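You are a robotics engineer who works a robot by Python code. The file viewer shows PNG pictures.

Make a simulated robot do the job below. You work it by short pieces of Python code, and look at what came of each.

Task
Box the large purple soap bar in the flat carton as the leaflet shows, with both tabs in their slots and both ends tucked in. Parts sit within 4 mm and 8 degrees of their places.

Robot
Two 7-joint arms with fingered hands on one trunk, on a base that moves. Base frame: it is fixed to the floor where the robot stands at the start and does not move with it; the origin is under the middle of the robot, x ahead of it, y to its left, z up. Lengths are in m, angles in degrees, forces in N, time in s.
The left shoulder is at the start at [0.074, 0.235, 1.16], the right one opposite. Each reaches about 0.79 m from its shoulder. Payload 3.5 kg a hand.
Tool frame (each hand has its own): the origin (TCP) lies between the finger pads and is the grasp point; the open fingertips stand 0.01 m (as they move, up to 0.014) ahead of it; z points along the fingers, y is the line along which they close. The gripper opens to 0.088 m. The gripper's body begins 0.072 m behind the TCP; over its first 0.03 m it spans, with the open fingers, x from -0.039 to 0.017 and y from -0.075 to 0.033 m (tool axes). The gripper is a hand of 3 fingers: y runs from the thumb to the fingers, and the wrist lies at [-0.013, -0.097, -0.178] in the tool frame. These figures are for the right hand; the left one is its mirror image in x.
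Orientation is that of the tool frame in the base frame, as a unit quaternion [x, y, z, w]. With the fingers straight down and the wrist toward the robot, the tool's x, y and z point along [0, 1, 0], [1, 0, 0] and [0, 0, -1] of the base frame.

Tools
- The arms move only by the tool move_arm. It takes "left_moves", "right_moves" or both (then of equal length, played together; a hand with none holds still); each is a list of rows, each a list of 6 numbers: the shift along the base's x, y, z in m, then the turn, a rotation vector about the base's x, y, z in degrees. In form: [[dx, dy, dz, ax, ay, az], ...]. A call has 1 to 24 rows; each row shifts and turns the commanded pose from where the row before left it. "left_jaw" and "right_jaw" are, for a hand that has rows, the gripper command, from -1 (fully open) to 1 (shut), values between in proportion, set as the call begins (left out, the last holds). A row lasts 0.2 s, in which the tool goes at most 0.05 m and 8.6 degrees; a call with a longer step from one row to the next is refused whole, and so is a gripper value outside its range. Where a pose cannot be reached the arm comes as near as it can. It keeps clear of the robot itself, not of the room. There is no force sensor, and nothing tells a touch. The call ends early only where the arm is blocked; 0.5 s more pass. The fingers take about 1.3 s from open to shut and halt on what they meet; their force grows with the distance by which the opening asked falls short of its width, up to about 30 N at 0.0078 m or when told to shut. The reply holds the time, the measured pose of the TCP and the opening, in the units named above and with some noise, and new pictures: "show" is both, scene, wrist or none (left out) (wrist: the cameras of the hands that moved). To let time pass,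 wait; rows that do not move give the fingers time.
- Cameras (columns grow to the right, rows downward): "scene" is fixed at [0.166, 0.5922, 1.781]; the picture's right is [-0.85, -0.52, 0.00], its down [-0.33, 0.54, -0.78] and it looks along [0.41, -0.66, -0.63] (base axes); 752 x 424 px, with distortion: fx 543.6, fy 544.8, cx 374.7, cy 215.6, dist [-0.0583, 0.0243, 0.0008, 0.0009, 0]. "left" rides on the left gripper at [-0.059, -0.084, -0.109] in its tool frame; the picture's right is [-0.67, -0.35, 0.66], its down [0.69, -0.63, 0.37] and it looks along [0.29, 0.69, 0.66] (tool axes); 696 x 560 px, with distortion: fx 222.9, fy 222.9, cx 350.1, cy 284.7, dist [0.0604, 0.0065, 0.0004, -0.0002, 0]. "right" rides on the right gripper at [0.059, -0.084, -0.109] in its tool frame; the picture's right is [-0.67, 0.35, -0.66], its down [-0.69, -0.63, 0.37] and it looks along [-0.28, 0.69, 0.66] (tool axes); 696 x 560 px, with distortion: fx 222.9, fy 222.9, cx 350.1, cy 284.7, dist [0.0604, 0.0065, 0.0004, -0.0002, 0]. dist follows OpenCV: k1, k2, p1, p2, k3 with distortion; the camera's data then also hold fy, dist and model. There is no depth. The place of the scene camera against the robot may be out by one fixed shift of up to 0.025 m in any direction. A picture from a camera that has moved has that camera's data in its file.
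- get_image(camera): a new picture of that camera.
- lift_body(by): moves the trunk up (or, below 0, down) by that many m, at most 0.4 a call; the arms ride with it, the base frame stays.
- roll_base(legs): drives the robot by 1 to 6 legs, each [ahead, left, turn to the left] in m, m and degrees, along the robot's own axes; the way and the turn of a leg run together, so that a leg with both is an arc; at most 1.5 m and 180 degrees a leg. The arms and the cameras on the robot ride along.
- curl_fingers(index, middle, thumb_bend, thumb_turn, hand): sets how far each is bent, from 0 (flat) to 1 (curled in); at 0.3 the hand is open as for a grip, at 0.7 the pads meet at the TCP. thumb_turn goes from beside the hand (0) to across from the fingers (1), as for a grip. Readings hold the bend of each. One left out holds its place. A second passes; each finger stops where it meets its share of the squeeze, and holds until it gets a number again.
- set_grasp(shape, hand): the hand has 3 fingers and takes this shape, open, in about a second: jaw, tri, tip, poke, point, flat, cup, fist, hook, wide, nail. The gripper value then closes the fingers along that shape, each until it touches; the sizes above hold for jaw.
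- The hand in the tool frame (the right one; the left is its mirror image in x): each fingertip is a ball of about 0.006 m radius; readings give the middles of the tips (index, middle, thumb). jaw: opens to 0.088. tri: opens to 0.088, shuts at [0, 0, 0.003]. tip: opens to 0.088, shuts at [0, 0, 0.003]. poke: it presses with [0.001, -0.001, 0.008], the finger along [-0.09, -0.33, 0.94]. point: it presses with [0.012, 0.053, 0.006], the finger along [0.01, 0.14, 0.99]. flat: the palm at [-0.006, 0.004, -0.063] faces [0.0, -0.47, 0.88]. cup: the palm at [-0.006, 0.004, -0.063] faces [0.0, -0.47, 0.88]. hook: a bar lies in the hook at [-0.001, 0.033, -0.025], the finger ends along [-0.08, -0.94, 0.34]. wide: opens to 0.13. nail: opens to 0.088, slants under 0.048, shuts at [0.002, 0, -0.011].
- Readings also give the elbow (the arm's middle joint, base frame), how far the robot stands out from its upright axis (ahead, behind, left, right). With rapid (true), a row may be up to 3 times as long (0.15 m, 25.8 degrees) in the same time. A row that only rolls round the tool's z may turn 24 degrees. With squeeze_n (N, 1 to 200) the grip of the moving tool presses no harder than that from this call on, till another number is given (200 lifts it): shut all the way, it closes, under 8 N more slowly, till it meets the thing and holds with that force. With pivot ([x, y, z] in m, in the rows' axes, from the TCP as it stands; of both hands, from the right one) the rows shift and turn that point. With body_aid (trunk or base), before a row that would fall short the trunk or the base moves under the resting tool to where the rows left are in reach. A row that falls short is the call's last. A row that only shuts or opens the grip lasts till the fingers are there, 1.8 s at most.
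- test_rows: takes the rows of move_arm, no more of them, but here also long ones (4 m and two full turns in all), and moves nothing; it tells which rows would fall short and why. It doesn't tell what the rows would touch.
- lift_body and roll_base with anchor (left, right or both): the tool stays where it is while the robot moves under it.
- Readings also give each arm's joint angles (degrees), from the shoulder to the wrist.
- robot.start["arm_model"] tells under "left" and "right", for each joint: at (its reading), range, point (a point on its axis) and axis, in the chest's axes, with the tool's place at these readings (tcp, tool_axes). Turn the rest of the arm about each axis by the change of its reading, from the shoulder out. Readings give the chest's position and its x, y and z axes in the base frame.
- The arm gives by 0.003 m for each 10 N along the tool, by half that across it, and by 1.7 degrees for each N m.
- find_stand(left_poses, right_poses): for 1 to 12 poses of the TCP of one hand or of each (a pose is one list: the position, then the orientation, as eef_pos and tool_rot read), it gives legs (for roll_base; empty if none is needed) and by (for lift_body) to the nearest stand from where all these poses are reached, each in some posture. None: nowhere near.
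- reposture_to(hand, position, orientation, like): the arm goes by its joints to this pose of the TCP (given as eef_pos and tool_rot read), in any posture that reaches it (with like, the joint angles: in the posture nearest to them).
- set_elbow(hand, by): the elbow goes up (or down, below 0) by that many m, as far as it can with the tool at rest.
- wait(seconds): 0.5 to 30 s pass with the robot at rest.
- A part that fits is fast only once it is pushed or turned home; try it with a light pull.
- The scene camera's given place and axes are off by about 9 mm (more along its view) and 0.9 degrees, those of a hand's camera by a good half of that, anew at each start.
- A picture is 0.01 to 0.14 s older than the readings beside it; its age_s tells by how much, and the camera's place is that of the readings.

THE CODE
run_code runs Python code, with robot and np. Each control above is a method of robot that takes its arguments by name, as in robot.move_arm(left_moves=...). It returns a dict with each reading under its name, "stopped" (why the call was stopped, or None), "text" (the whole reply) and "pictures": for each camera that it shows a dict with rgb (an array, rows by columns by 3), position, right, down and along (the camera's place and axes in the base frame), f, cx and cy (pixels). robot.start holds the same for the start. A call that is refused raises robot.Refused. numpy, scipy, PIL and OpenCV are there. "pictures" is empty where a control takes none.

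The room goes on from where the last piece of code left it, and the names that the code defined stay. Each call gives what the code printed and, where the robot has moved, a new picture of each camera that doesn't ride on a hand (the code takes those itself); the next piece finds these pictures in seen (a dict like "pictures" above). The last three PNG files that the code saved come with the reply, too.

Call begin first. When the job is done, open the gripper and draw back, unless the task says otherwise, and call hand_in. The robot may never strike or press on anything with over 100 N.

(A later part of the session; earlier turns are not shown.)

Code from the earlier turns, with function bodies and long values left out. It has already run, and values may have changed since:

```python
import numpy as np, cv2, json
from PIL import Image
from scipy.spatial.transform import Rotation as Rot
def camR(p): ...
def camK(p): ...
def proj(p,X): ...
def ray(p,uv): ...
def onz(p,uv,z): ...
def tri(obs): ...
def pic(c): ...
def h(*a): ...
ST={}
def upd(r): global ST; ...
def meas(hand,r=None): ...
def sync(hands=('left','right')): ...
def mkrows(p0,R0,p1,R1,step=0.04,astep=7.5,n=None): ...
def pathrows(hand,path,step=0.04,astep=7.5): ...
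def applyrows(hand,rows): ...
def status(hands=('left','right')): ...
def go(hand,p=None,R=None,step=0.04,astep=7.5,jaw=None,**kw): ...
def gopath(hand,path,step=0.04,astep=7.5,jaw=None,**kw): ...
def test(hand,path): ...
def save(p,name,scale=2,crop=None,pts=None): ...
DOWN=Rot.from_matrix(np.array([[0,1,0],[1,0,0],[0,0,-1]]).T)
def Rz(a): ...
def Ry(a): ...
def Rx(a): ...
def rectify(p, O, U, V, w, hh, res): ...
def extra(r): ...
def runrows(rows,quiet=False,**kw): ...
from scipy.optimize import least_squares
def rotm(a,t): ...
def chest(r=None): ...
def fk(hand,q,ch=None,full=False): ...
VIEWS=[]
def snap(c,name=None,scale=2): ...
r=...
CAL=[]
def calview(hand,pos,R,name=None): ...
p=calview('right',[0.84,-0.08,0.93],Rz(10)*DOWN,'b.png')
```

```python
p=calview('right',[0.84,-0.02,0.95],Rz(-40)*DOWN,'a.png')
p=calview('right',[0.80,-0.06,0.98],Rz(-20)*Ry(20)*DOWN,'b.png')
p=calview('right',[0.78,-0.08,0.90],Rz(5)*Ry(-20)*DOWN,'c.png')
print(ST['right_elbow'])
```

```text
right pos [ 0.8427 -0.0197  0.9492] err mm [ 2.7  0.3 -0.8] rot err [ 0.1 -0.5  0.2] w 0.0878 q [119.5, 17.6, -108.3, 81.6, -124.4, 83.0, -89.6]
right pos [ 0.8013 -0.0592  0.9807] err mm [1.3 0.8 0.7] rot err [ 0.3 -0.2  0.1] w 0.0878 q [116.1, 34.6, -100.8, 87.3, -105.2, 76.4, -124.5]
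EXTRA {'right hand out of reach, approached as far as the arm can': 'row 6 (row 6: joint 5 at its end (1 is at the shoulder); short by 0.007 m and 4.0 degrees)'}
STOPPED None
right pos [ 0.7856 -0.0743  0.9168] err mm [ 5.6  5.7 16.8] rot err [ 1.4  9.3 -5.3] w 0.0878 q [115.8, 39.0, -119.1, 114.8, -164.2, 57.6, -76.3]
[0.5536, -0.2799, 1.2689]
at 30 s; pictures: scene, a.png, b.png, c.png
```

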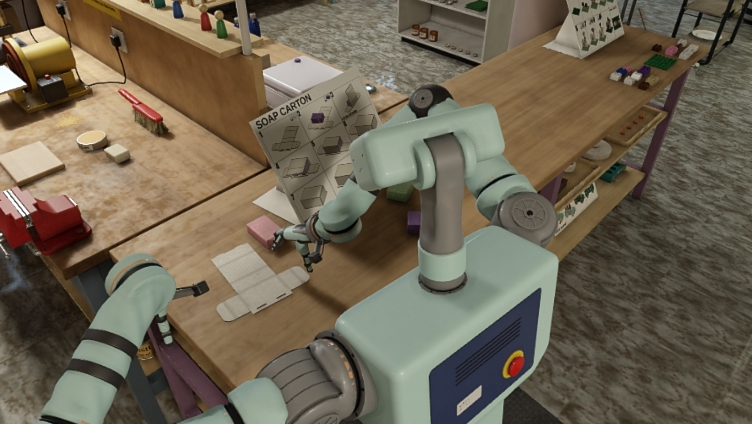

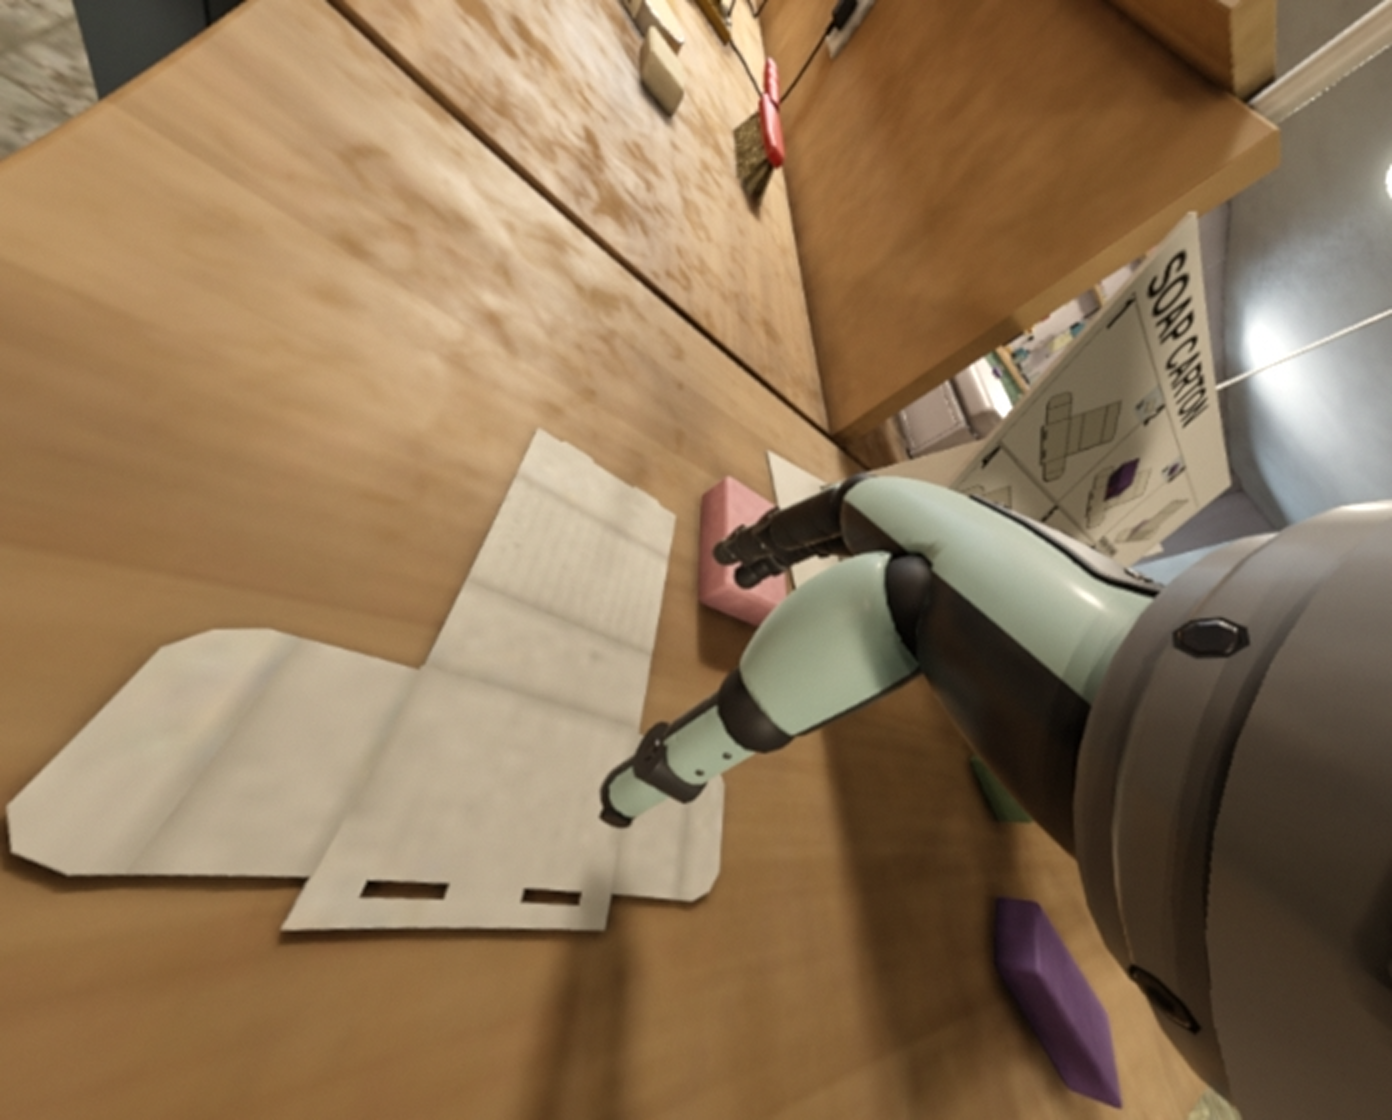

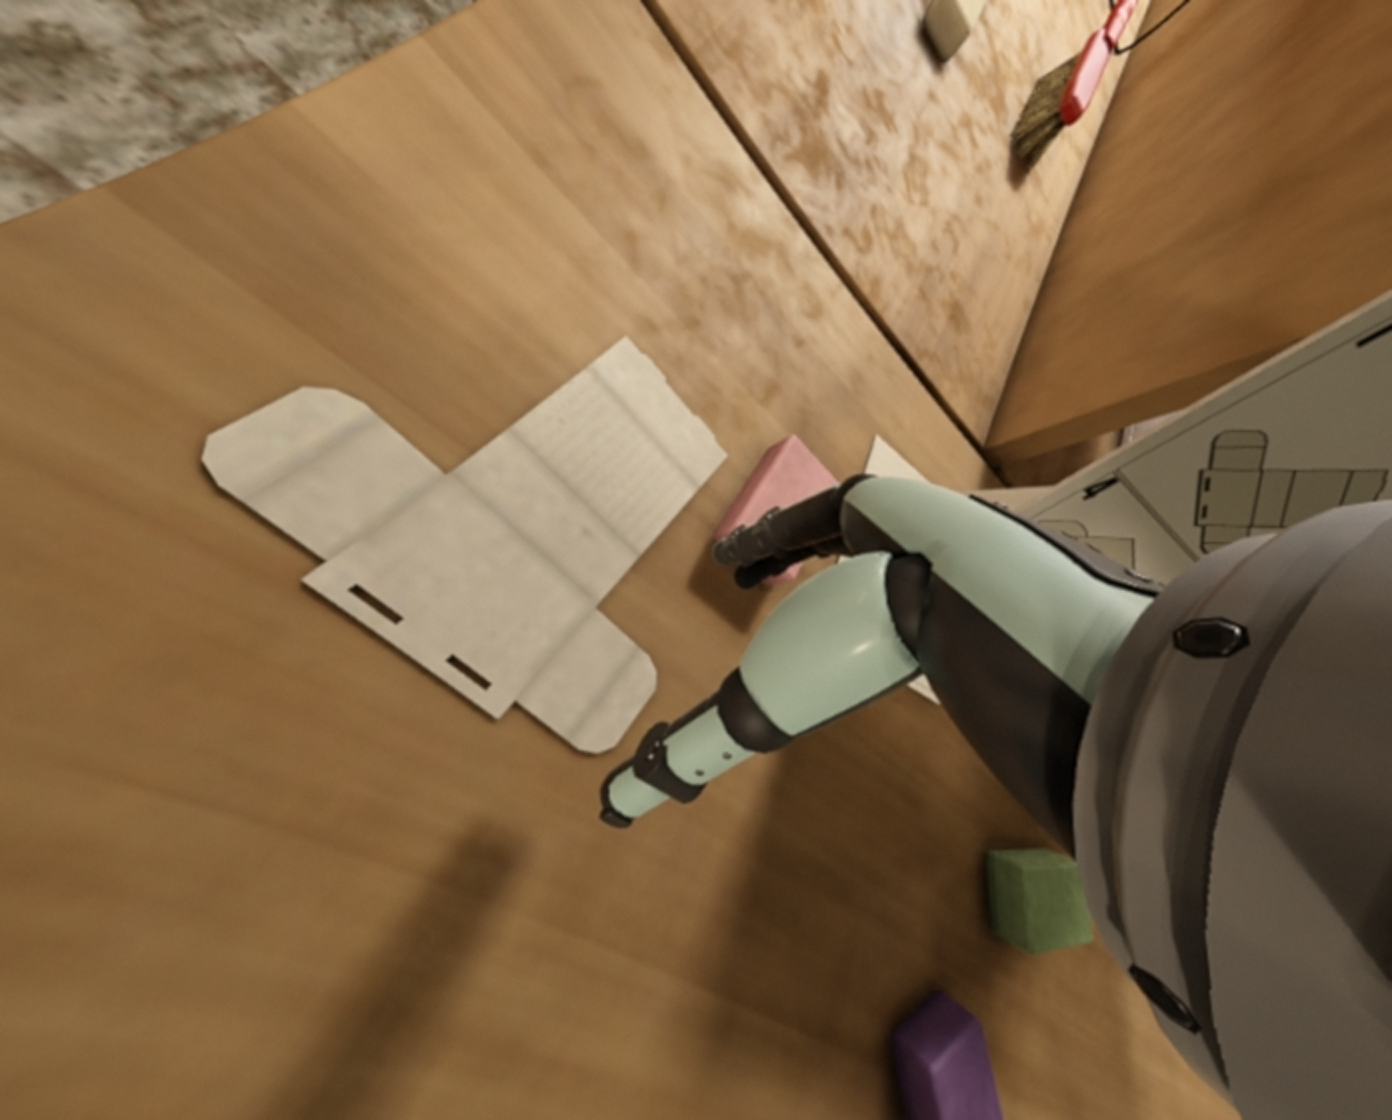

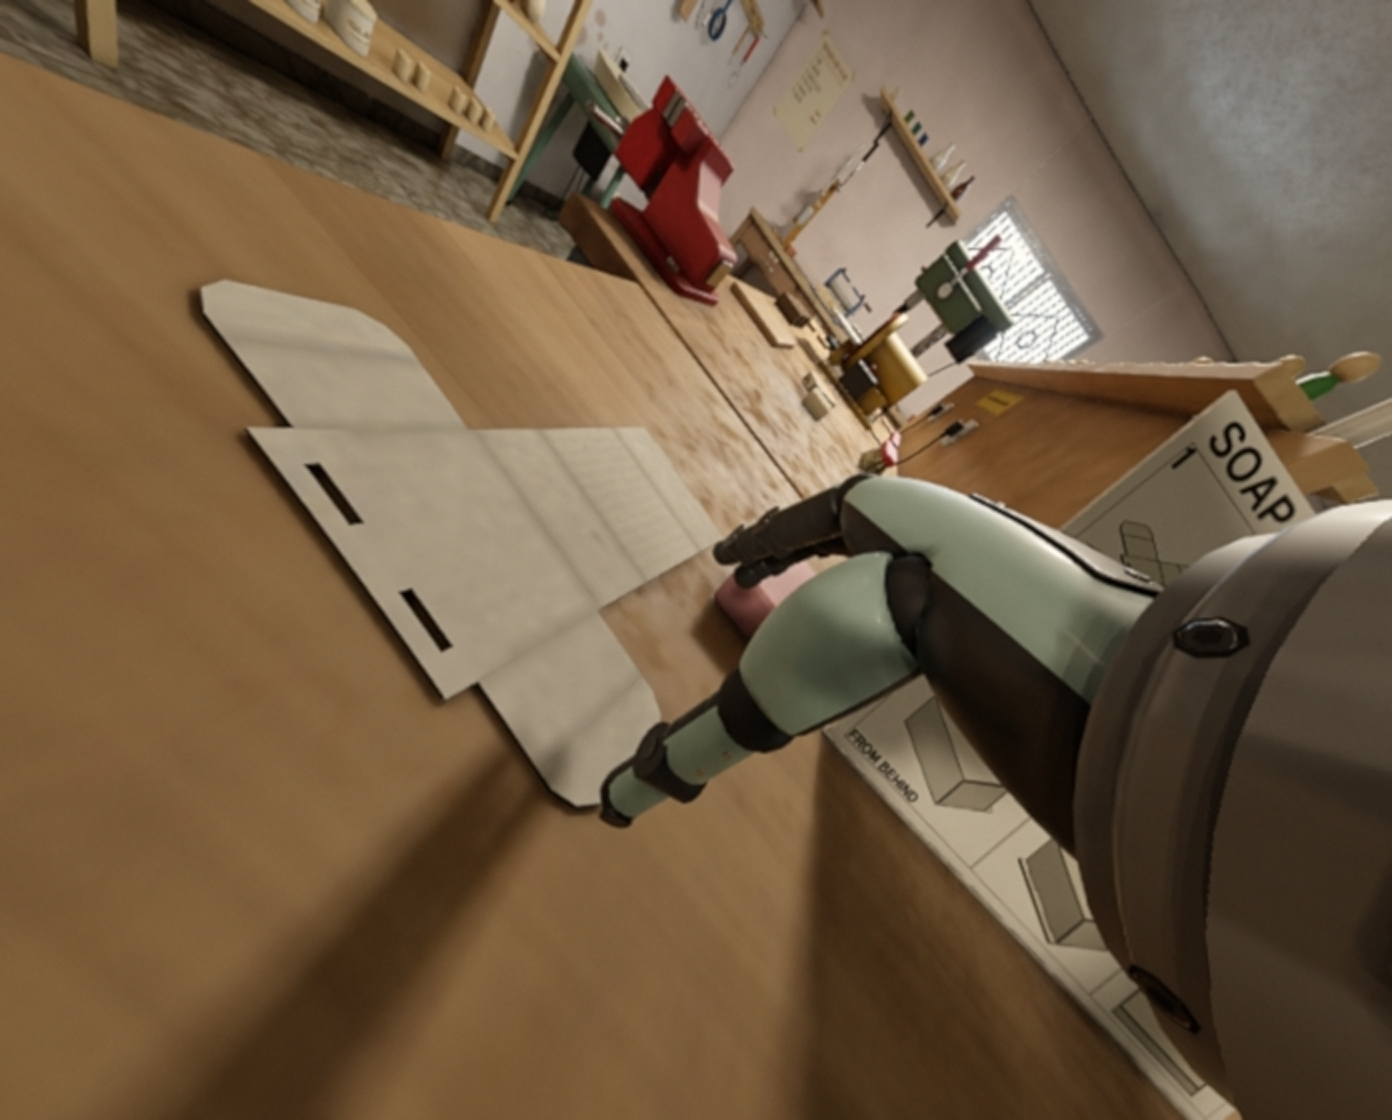

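```python
go('right',[0.78,-0.10,1.0],Rz(-10)*DOWN)
p=calview('right',[0.66,-0.40,1.0],Rz(-30)*DOWN,'a.png')
p=calview('right',[0.62,-0.47,0.96],Rz(-25)*DOWN,'b.png')
p=calview('right',[0.60,-0.44,0.99],Rz(-20)*Ry(15)*DOWN,'c.png')
```

```text
right pos [ 0.7802 -0.1006  0.9995] err mm [ 0.2 -0.6 -0.5] rot err [ 0.1 -0.3  0. ] w 0.0878 q [130.5, 44.1, -119.3, 111.8, -124.2, 53.2, -96.6]
right pos [ 0.6578 -0.4013  1.0017] err mm [-2.2 -1.3  1.7] rot err [-0.2 -0.3  0.1] w 0.0878 q [124.5, 98.0, -124.2, 120.9, -129.6, 58.5, -127.2]
right pos [ 0.6181 -0.4712  0.9615] err mm [-1.9 -1.2  1.5] rot err [-0.3 -0.3  0.3] w 0.0878 q [117.1, 106.8, -126.4, 113.8, -120.6, 42.6, -144.1]
right pos [ 0.5992 -0.4403  0.993 ] err mm [-0.8 -0.3  3. ] rot err [-0.1 -0.4  0. ] w 0.0878 q [122.3, 104.6, -122.7, 111.1, -104.6, 64.0, -168.4]
at 38 s; pictures: scene, a.png, b.png, c.png
```

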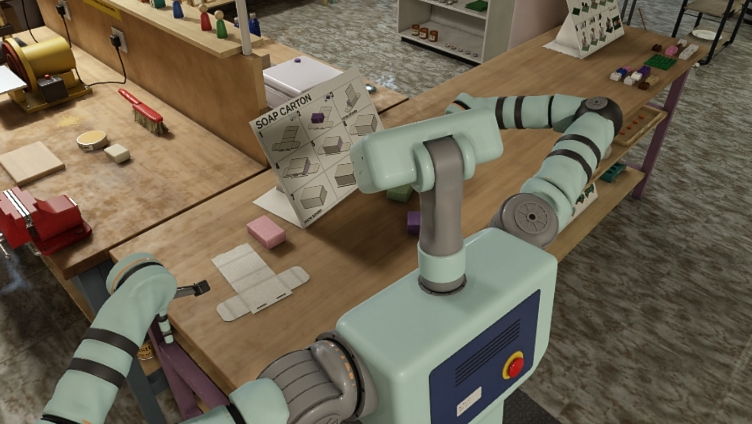

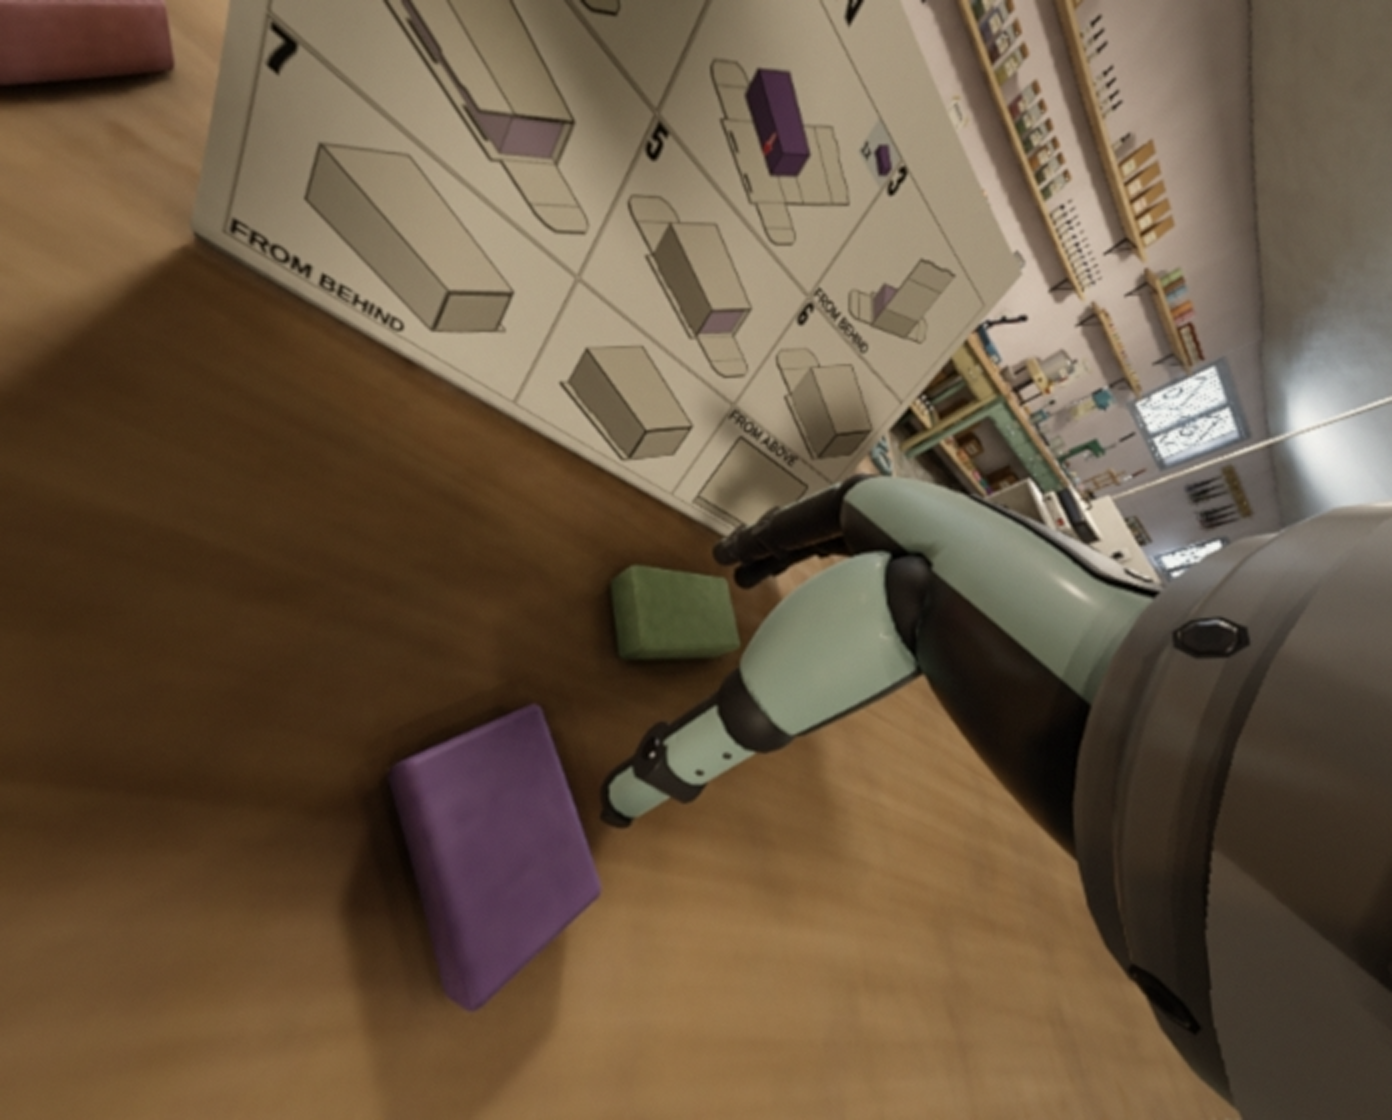

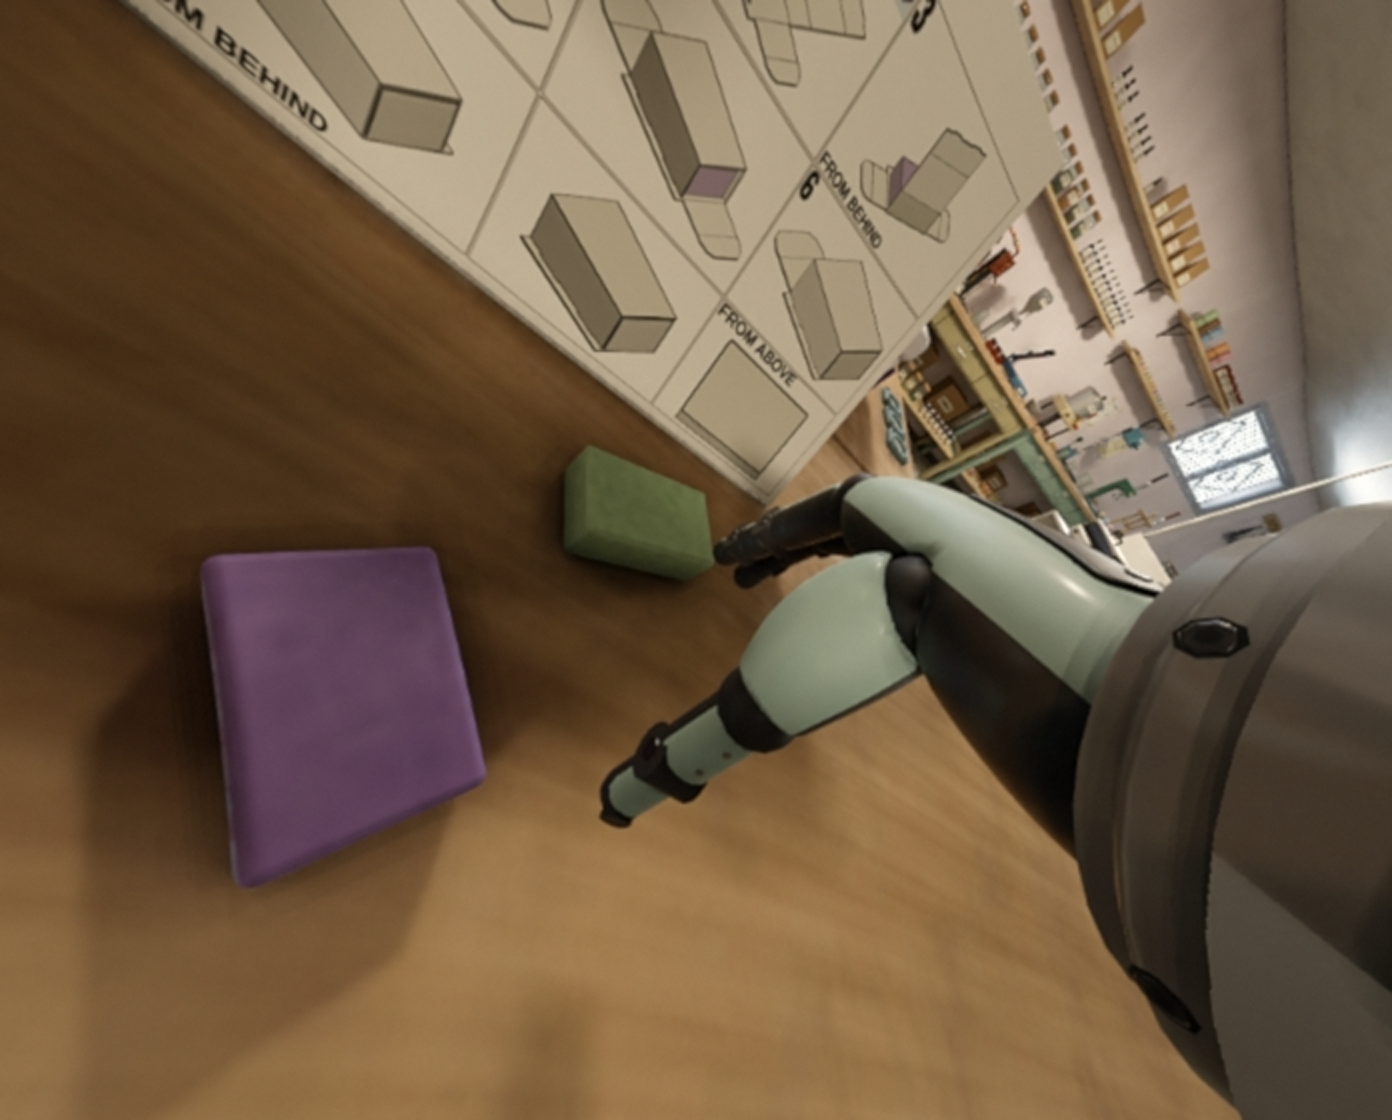

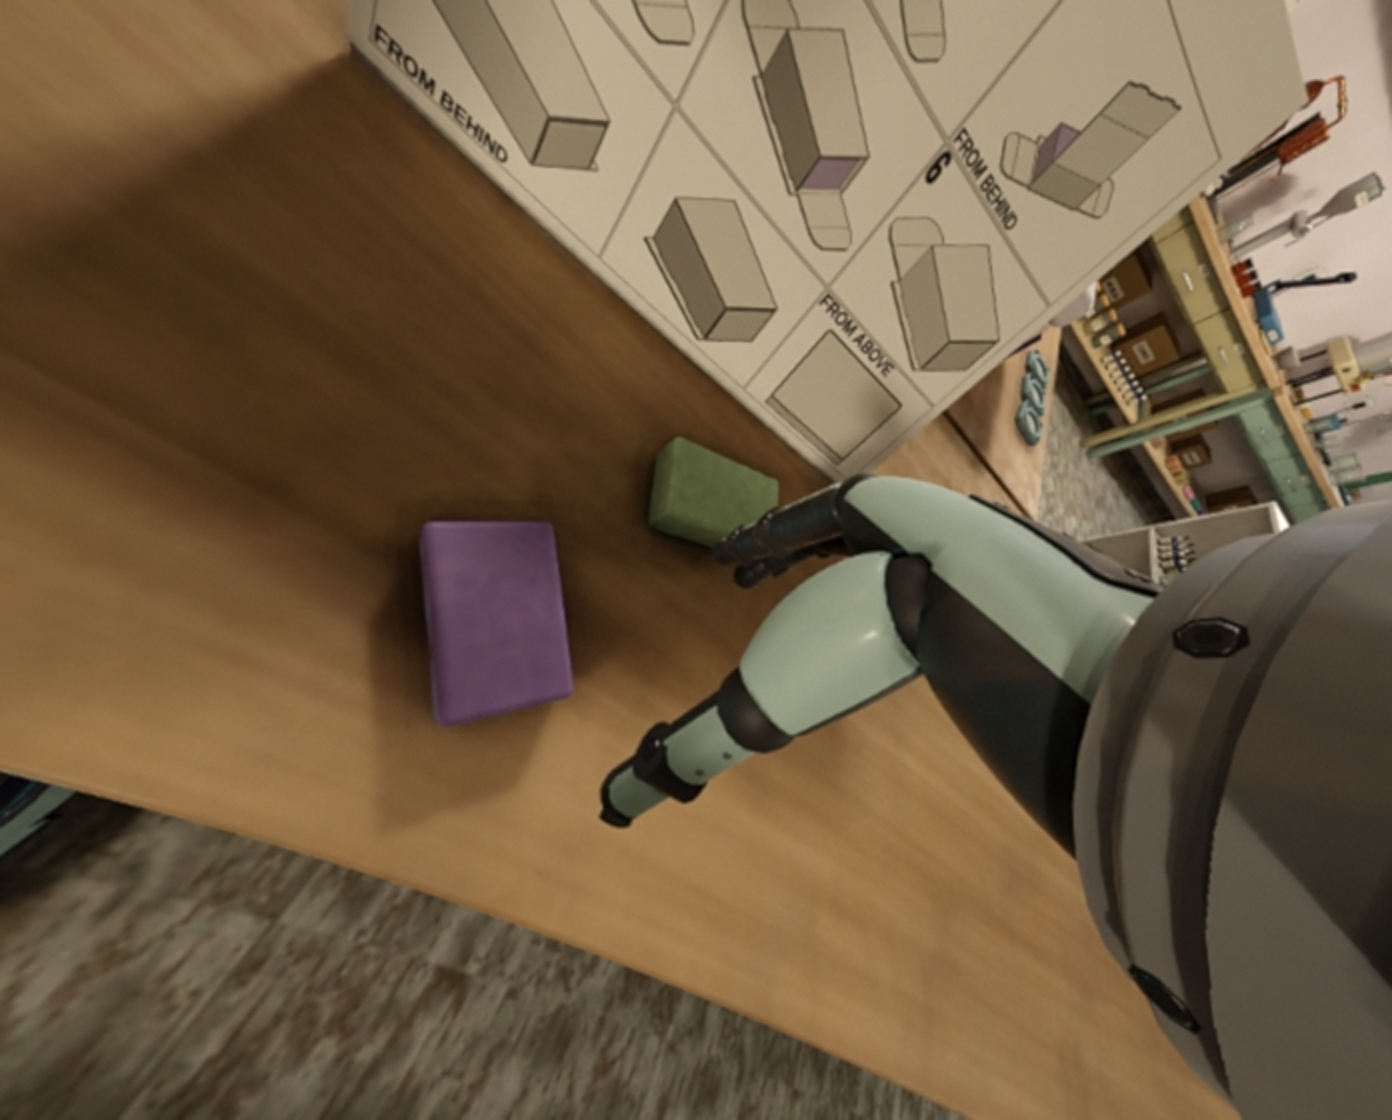

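```python
p=calview('left',[0.86,0.08,0.94],Rz(-40)*DOWN,'a.png')
p=calview('left',[0.86,0.03,0.95],Rz(0)*DOWN)
p=calview('left',[0.84,0.07,0.98],Rz(-25)*Ry(20)*DOWN,'b.png')
p=calview('left',[0.88,0.10,0.92],Rz(-75)*DOWN,'c.png')
p=calview('left',[0.82,0.08,0.92],Rz(-45)*Ry(-15)*DOWN)
go('left',[0.78,0.28,1.05],Rz(-22)*DOWN)
```

```text
left pos [0.8577 0.0783 0.9381] err mm [-2.3 -1.7 -1.9] rot err [-0.   0.4 -0.1] w 0.0878 q [52.9, 50.0, -35.0, 112.7, 78.0, -95.8, 65.0]
left pos [0.859  0.0307 0.9499] err mm [-1.   0.7 -0.1] rot err [ 0.2 -0.2  0. ] w 0.0878 q [66.9, 36.6, -47.5, 105.8, 82.1, -133.5, 128.7]
left pos [0.8386 0.0708 0.9788] err mm [-1.4  0.8 -1.2] rot err [-0.   0.2  0. ] w 0.0878 q [67.6, 43.3, -37.3, 101.6, 109.0, -131.4, 98.3]
left pos [0.8795 0.1019 0.9186] err mm [-0.5  1.9 -1.4] rot err [-0.2  0.3 -0.1] w 0.0878 q [43.8, 34.2, -10.2, 97.3, 95.8, -107.7, 11.6]
left pos [0.8182 0.0817 0.9198] err mm [-1.8  1.7 -0.2] rot err [ 0.  -0.1 -0.2] w 0.0878 q [25.8, 24.5, -10.9, 126.6, 57.5, -98.0, 39.6]
left pos [0.7793 0.2812 1.0498] err mm [-0.7  1.2 -0.2] rot err [-0.2  0.1 -0.2] w 0.0878 q [24.4, 66.0, 17.7, 138.5, 116.6, -130.4, 88.2]
at 52 s; pictures: scene, a.png, b.png, c.png
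```

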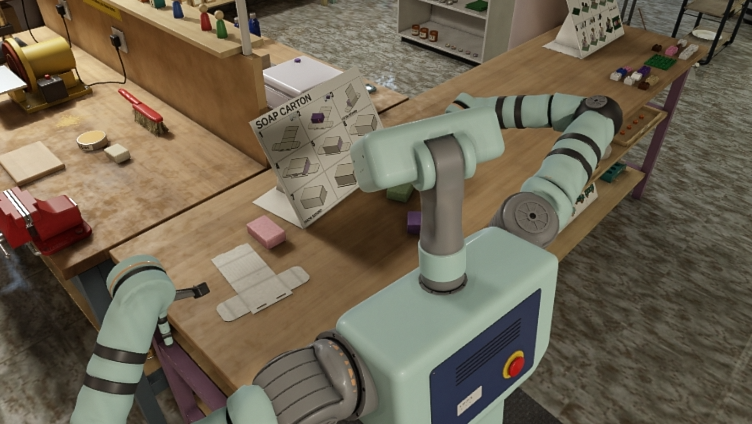

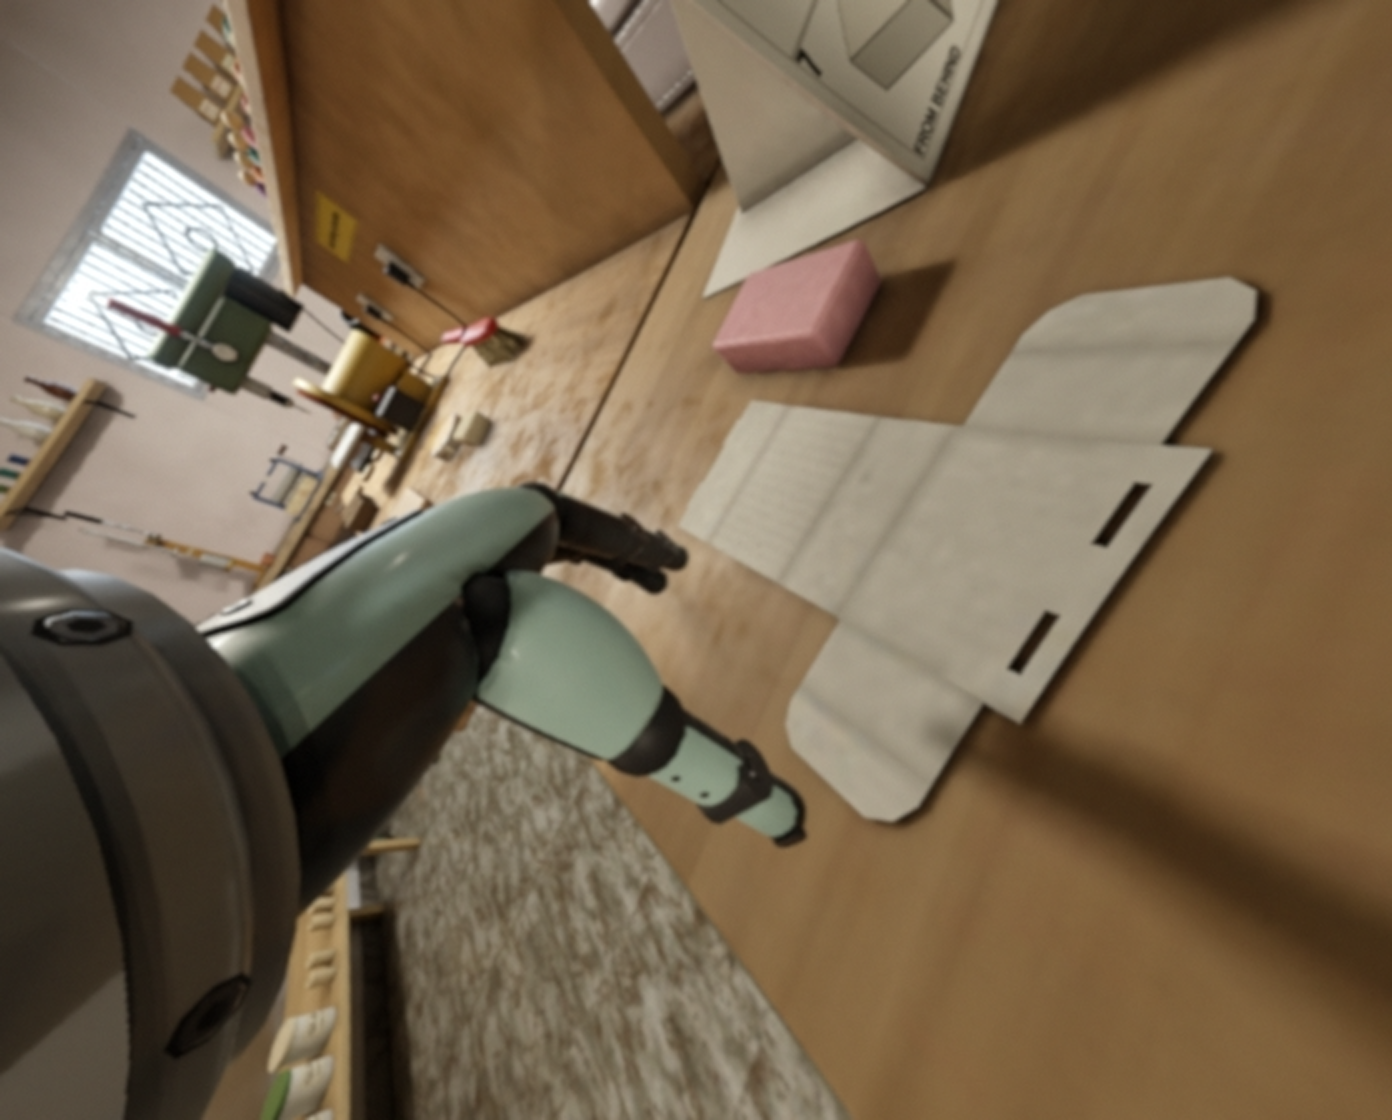

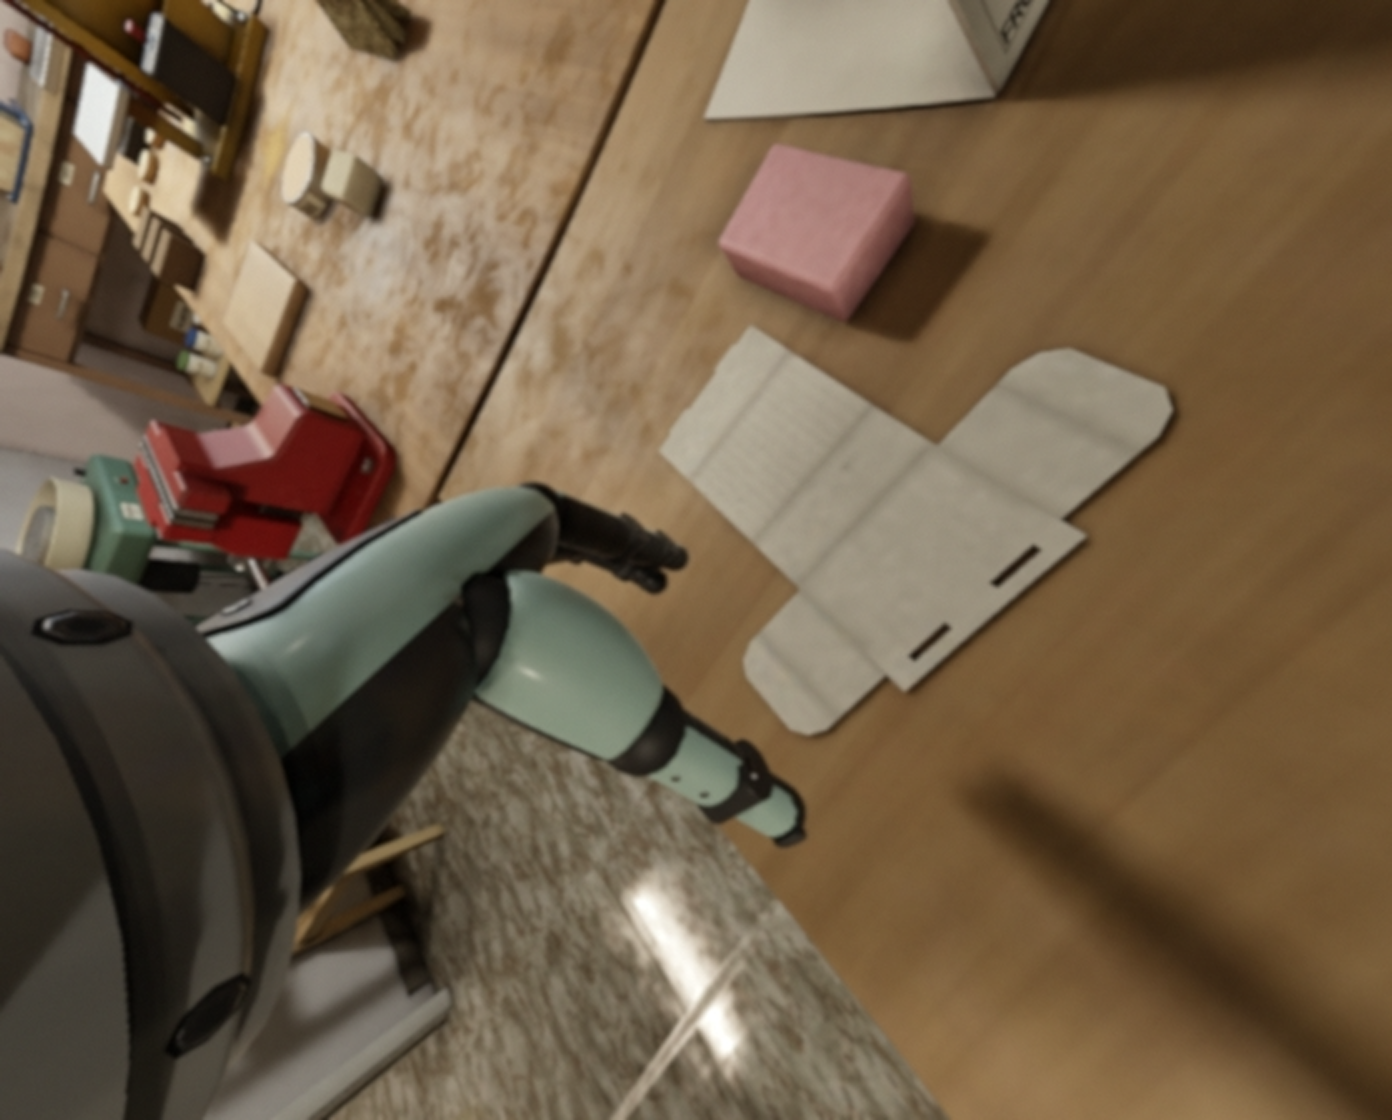

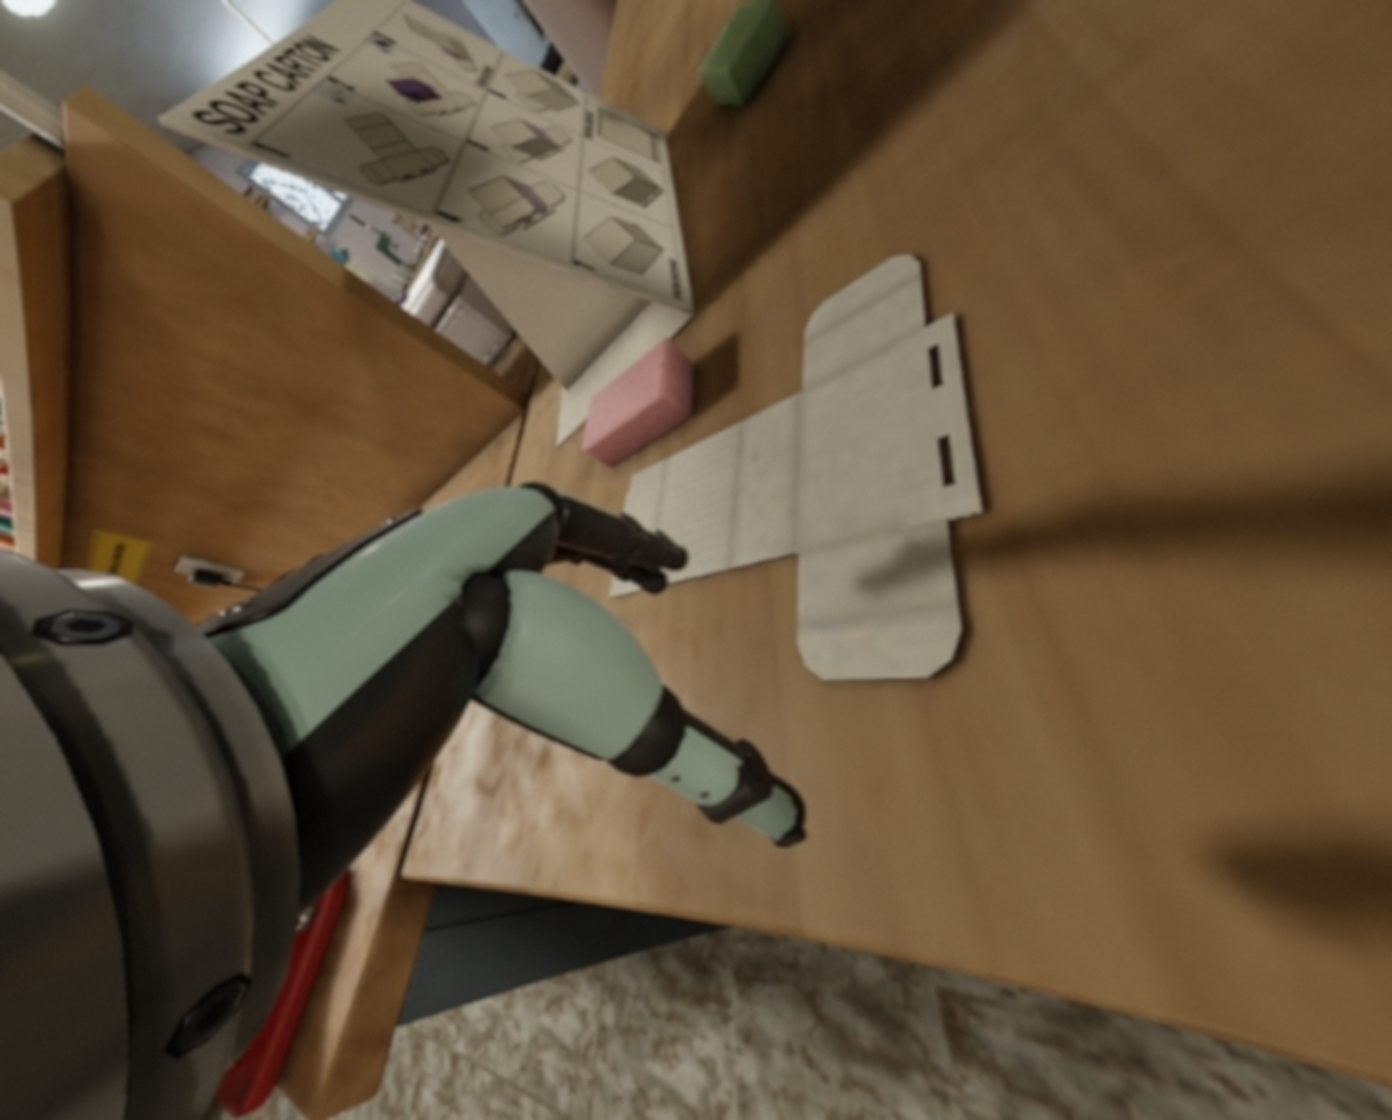

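```python
OBS={0:dict(NL=(128,538),NR=(375,767),FL=(591,400),FR=(680,517),BL=(380,465),BR=(535,639),IL=(177,520),IR=(409,744)),
1:dict(NL=(112,430),NR=(236,783),FL=(669,450),BL=(425,443),BR=(518,670),IL=(179,431),IR=(298,759),LB=(798,851)),
2:dict(NL=(282,931),NR=(605,930),FL=(540,429),FR=(675,516),BL=(423,667),IL=(309,876),IR=(611,894),LC=(767,451),LT=(1194,212)),
3:dict(NL=(303,580),NR=(497,718),FL=(627,337),FR=(727,456),BL=(446,473),BR=(597,608),IL=(326,560),IR=(516,701),LC=(877,435)),
4:dict(NL=(248,428),NR=(445,700),FL=(643,428),BL=(469,429),BR=(599,609),IL=(292,427),IR=(478,682),LT=(1233,390)),
8:dict(NL=(1020,722),NR=(1212,449),FL=(680,526),FR=(752,401),BL=(839,621),BR=(966,426),IL=(983,704),IR=(1164,444),LC=(704,297),LB=(924,187)),
10:dict(NL=(906,691),NR=(1086,537),FL=(660,452),FR=(752,327),BL=(800,591),BR=(941,444),IL=(887,677),IR=(1063,520),LC=(706,119),LB=(996,96)),
11:dict(NL=(982,512),NR=(956,313),FL=(610,596),BL=(798,552),BR=(803,391),IL=(948,520),IR=(926,326),LC=(557,446),LB=(692,313),LT=(159,119))}
CORR={'left':np.zeros(6),'right':np.zeros(6),'scene':np.zeros(6)}
def cc(p,corr=None):
    # corrected camera
    c=CORR[p['cam']] if corr is None else corr
    if 'raw' in p: p=p['raw']
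    R=camR(p); u,_,vt=np.linalg.svd(R); R=u@vt
    q=dict(p); q['raw']=p
    q['position']=np.array(p['position'])+R.T@c[:3]
    R2=Rot.from_rotvec(c[3:]).as_matrix().T@R
    q['right'],q['down'],q['along']=R2
    return q
names=sorted({k for v in OBS.values() for k in v})
X0=np.array([tri([(CAL[i],h(*o[k])) for i,o in OBS.items() if k in o])[0] for k in names])
def res(x):
    cl,cr=x[:6],x[6:12];X=x[12:].reshape(-1,3);out=[]
    for i,o in OBS.items():
        p=cc(CAL[i],cl if CAL[i]['cam']=='left' else cr)
        ks=list(o);out.append((proj(p,X[[names.index(k) for k in ks]])-np.array([h(*o[k]) for k in ks])).ravel())
    out.append(np.r_[cl[:3]/0.005,cl[3:]/0.01,cr[:3]/0.005,cr[3:]/0.01]*0.4)
    return np.concatenate(out)
x0=np.r_[np.zeros(12),X0.ravel()]
print('rms0',np.sqrt(np.mean(res(x0)**2)))
s=least_squares(res,x0,x_scale=0.001,loss='soft_l1')
print('rms',np.sqrt(np.mean(res(s.x)**2)))
CORR['left'],CORR['right']=s.x[:6],s.x[6:12]
print(CORR)
KP=dict(zip(names,s.x[12:].reshape(-1,3)))
for k in names: print(k,KP[k],X0[names.index(k)])
```

```text
rms0 2.588374310297608
rms 0.48510964309551247
{'left': array([-0.0003, -0.0028, -0.0069, -0.011 ,  0.0008, -0.0072]), 'right': array([-0.0006,  0.003 , -0.0091,  0.0053, -0.0005, -0.0052]), 'scene': array([0., 0., 0., 0., 0., 0.])}
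BL [0.8549 0.044  0.8623] [0.8587 0.0416 0.8618]
BR [ 0.8196 -0.0524  0.8628] [ 0.8232 -0.052   0.8624]
FL [ 0.9903 -0.0066  0.8622] [ 0.9903 -0.009   0.862 ]
FR [ 0.9562 -0.1004  0.863 ] [ 0.9558 -0.1003  0.863 ]
IL [0.7956 0.0663 0.8619] [0.8011 0.0641 0.8612]
IR [ 0.76   -0.0315  0.8624] [ 0.7654 -0.0313  0.8617]
LB [ 0.8691 -0.2201  0.8644] [ 0.8673 -0.2101  0.8679]
LC [ 1.0601 -0.2355  0.8626] [ 1.0542 -0.2311  0.864 ]
LT [ 1.0182 -0.2293  1.1273] [ 1.0136 -0.2249  1.1204]
NL [0.785  0.0694 0.8617] [0.7908 0.0671 0.8608]
NR [ 0.7498 -0.0272  0.862 ] [ 0.7555 -0.027   0.8613]
at 52 s; pictures: none, as the robot has not moved
```

```python
O=(KP['BL']+KP['BR'])/2
vdir=(KP['BL']-KP['BR'])+(KP['NL']-KP['NR']); vdir[2]=0; vdir/=np.linalg.norm(vdir)
udir=np.cross(vdir,[0,0,1]); print(O,np.degrees(np.arctan2(udir[1],udir[0])))
acc=[]
for i in [0,1,3]:
    acc.append(rectify(cc(CAL[i]),O+udir*0.16+vdir*0.125,-vdir,-udir,0.25,0.25,0.0002))
def grid(a,x0,y0,res,step=0.01,sx=-1,sy=-1):
    a=a.copy();H,W=a.shape[:2]
    for k in range(-100,100):
        v=k*step; px=int(round((v-x0)/(sx*res)-.5)); py=int(round((v-y0)/(sy*res)-.5))
        if 0<=px<W:
            a[::6,px]=(255,0,0); cv2.putText(a,str(int(round(v*1000))),(px+2,12),0,0.4,(0,0,255),1)
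        if 0<=py<H:
            a[py,::6]=(255,0,0); cv2.putText(a,str(int(round(v*1000))),(2,py-2),0,0.4,(0,0,255),1)
    return a
Image.fromarray(grid(acc[1],0.125,0.16,0.0002)).save('a.png')
Image.fromarray(grid(acc[2],0.125,0.16,0.0002)).save('b.png')
```

```text
[ 0.8372 -0.0042  0.8626] -20.055338695896886
at 52 s; pictures: a.png, b.png
```

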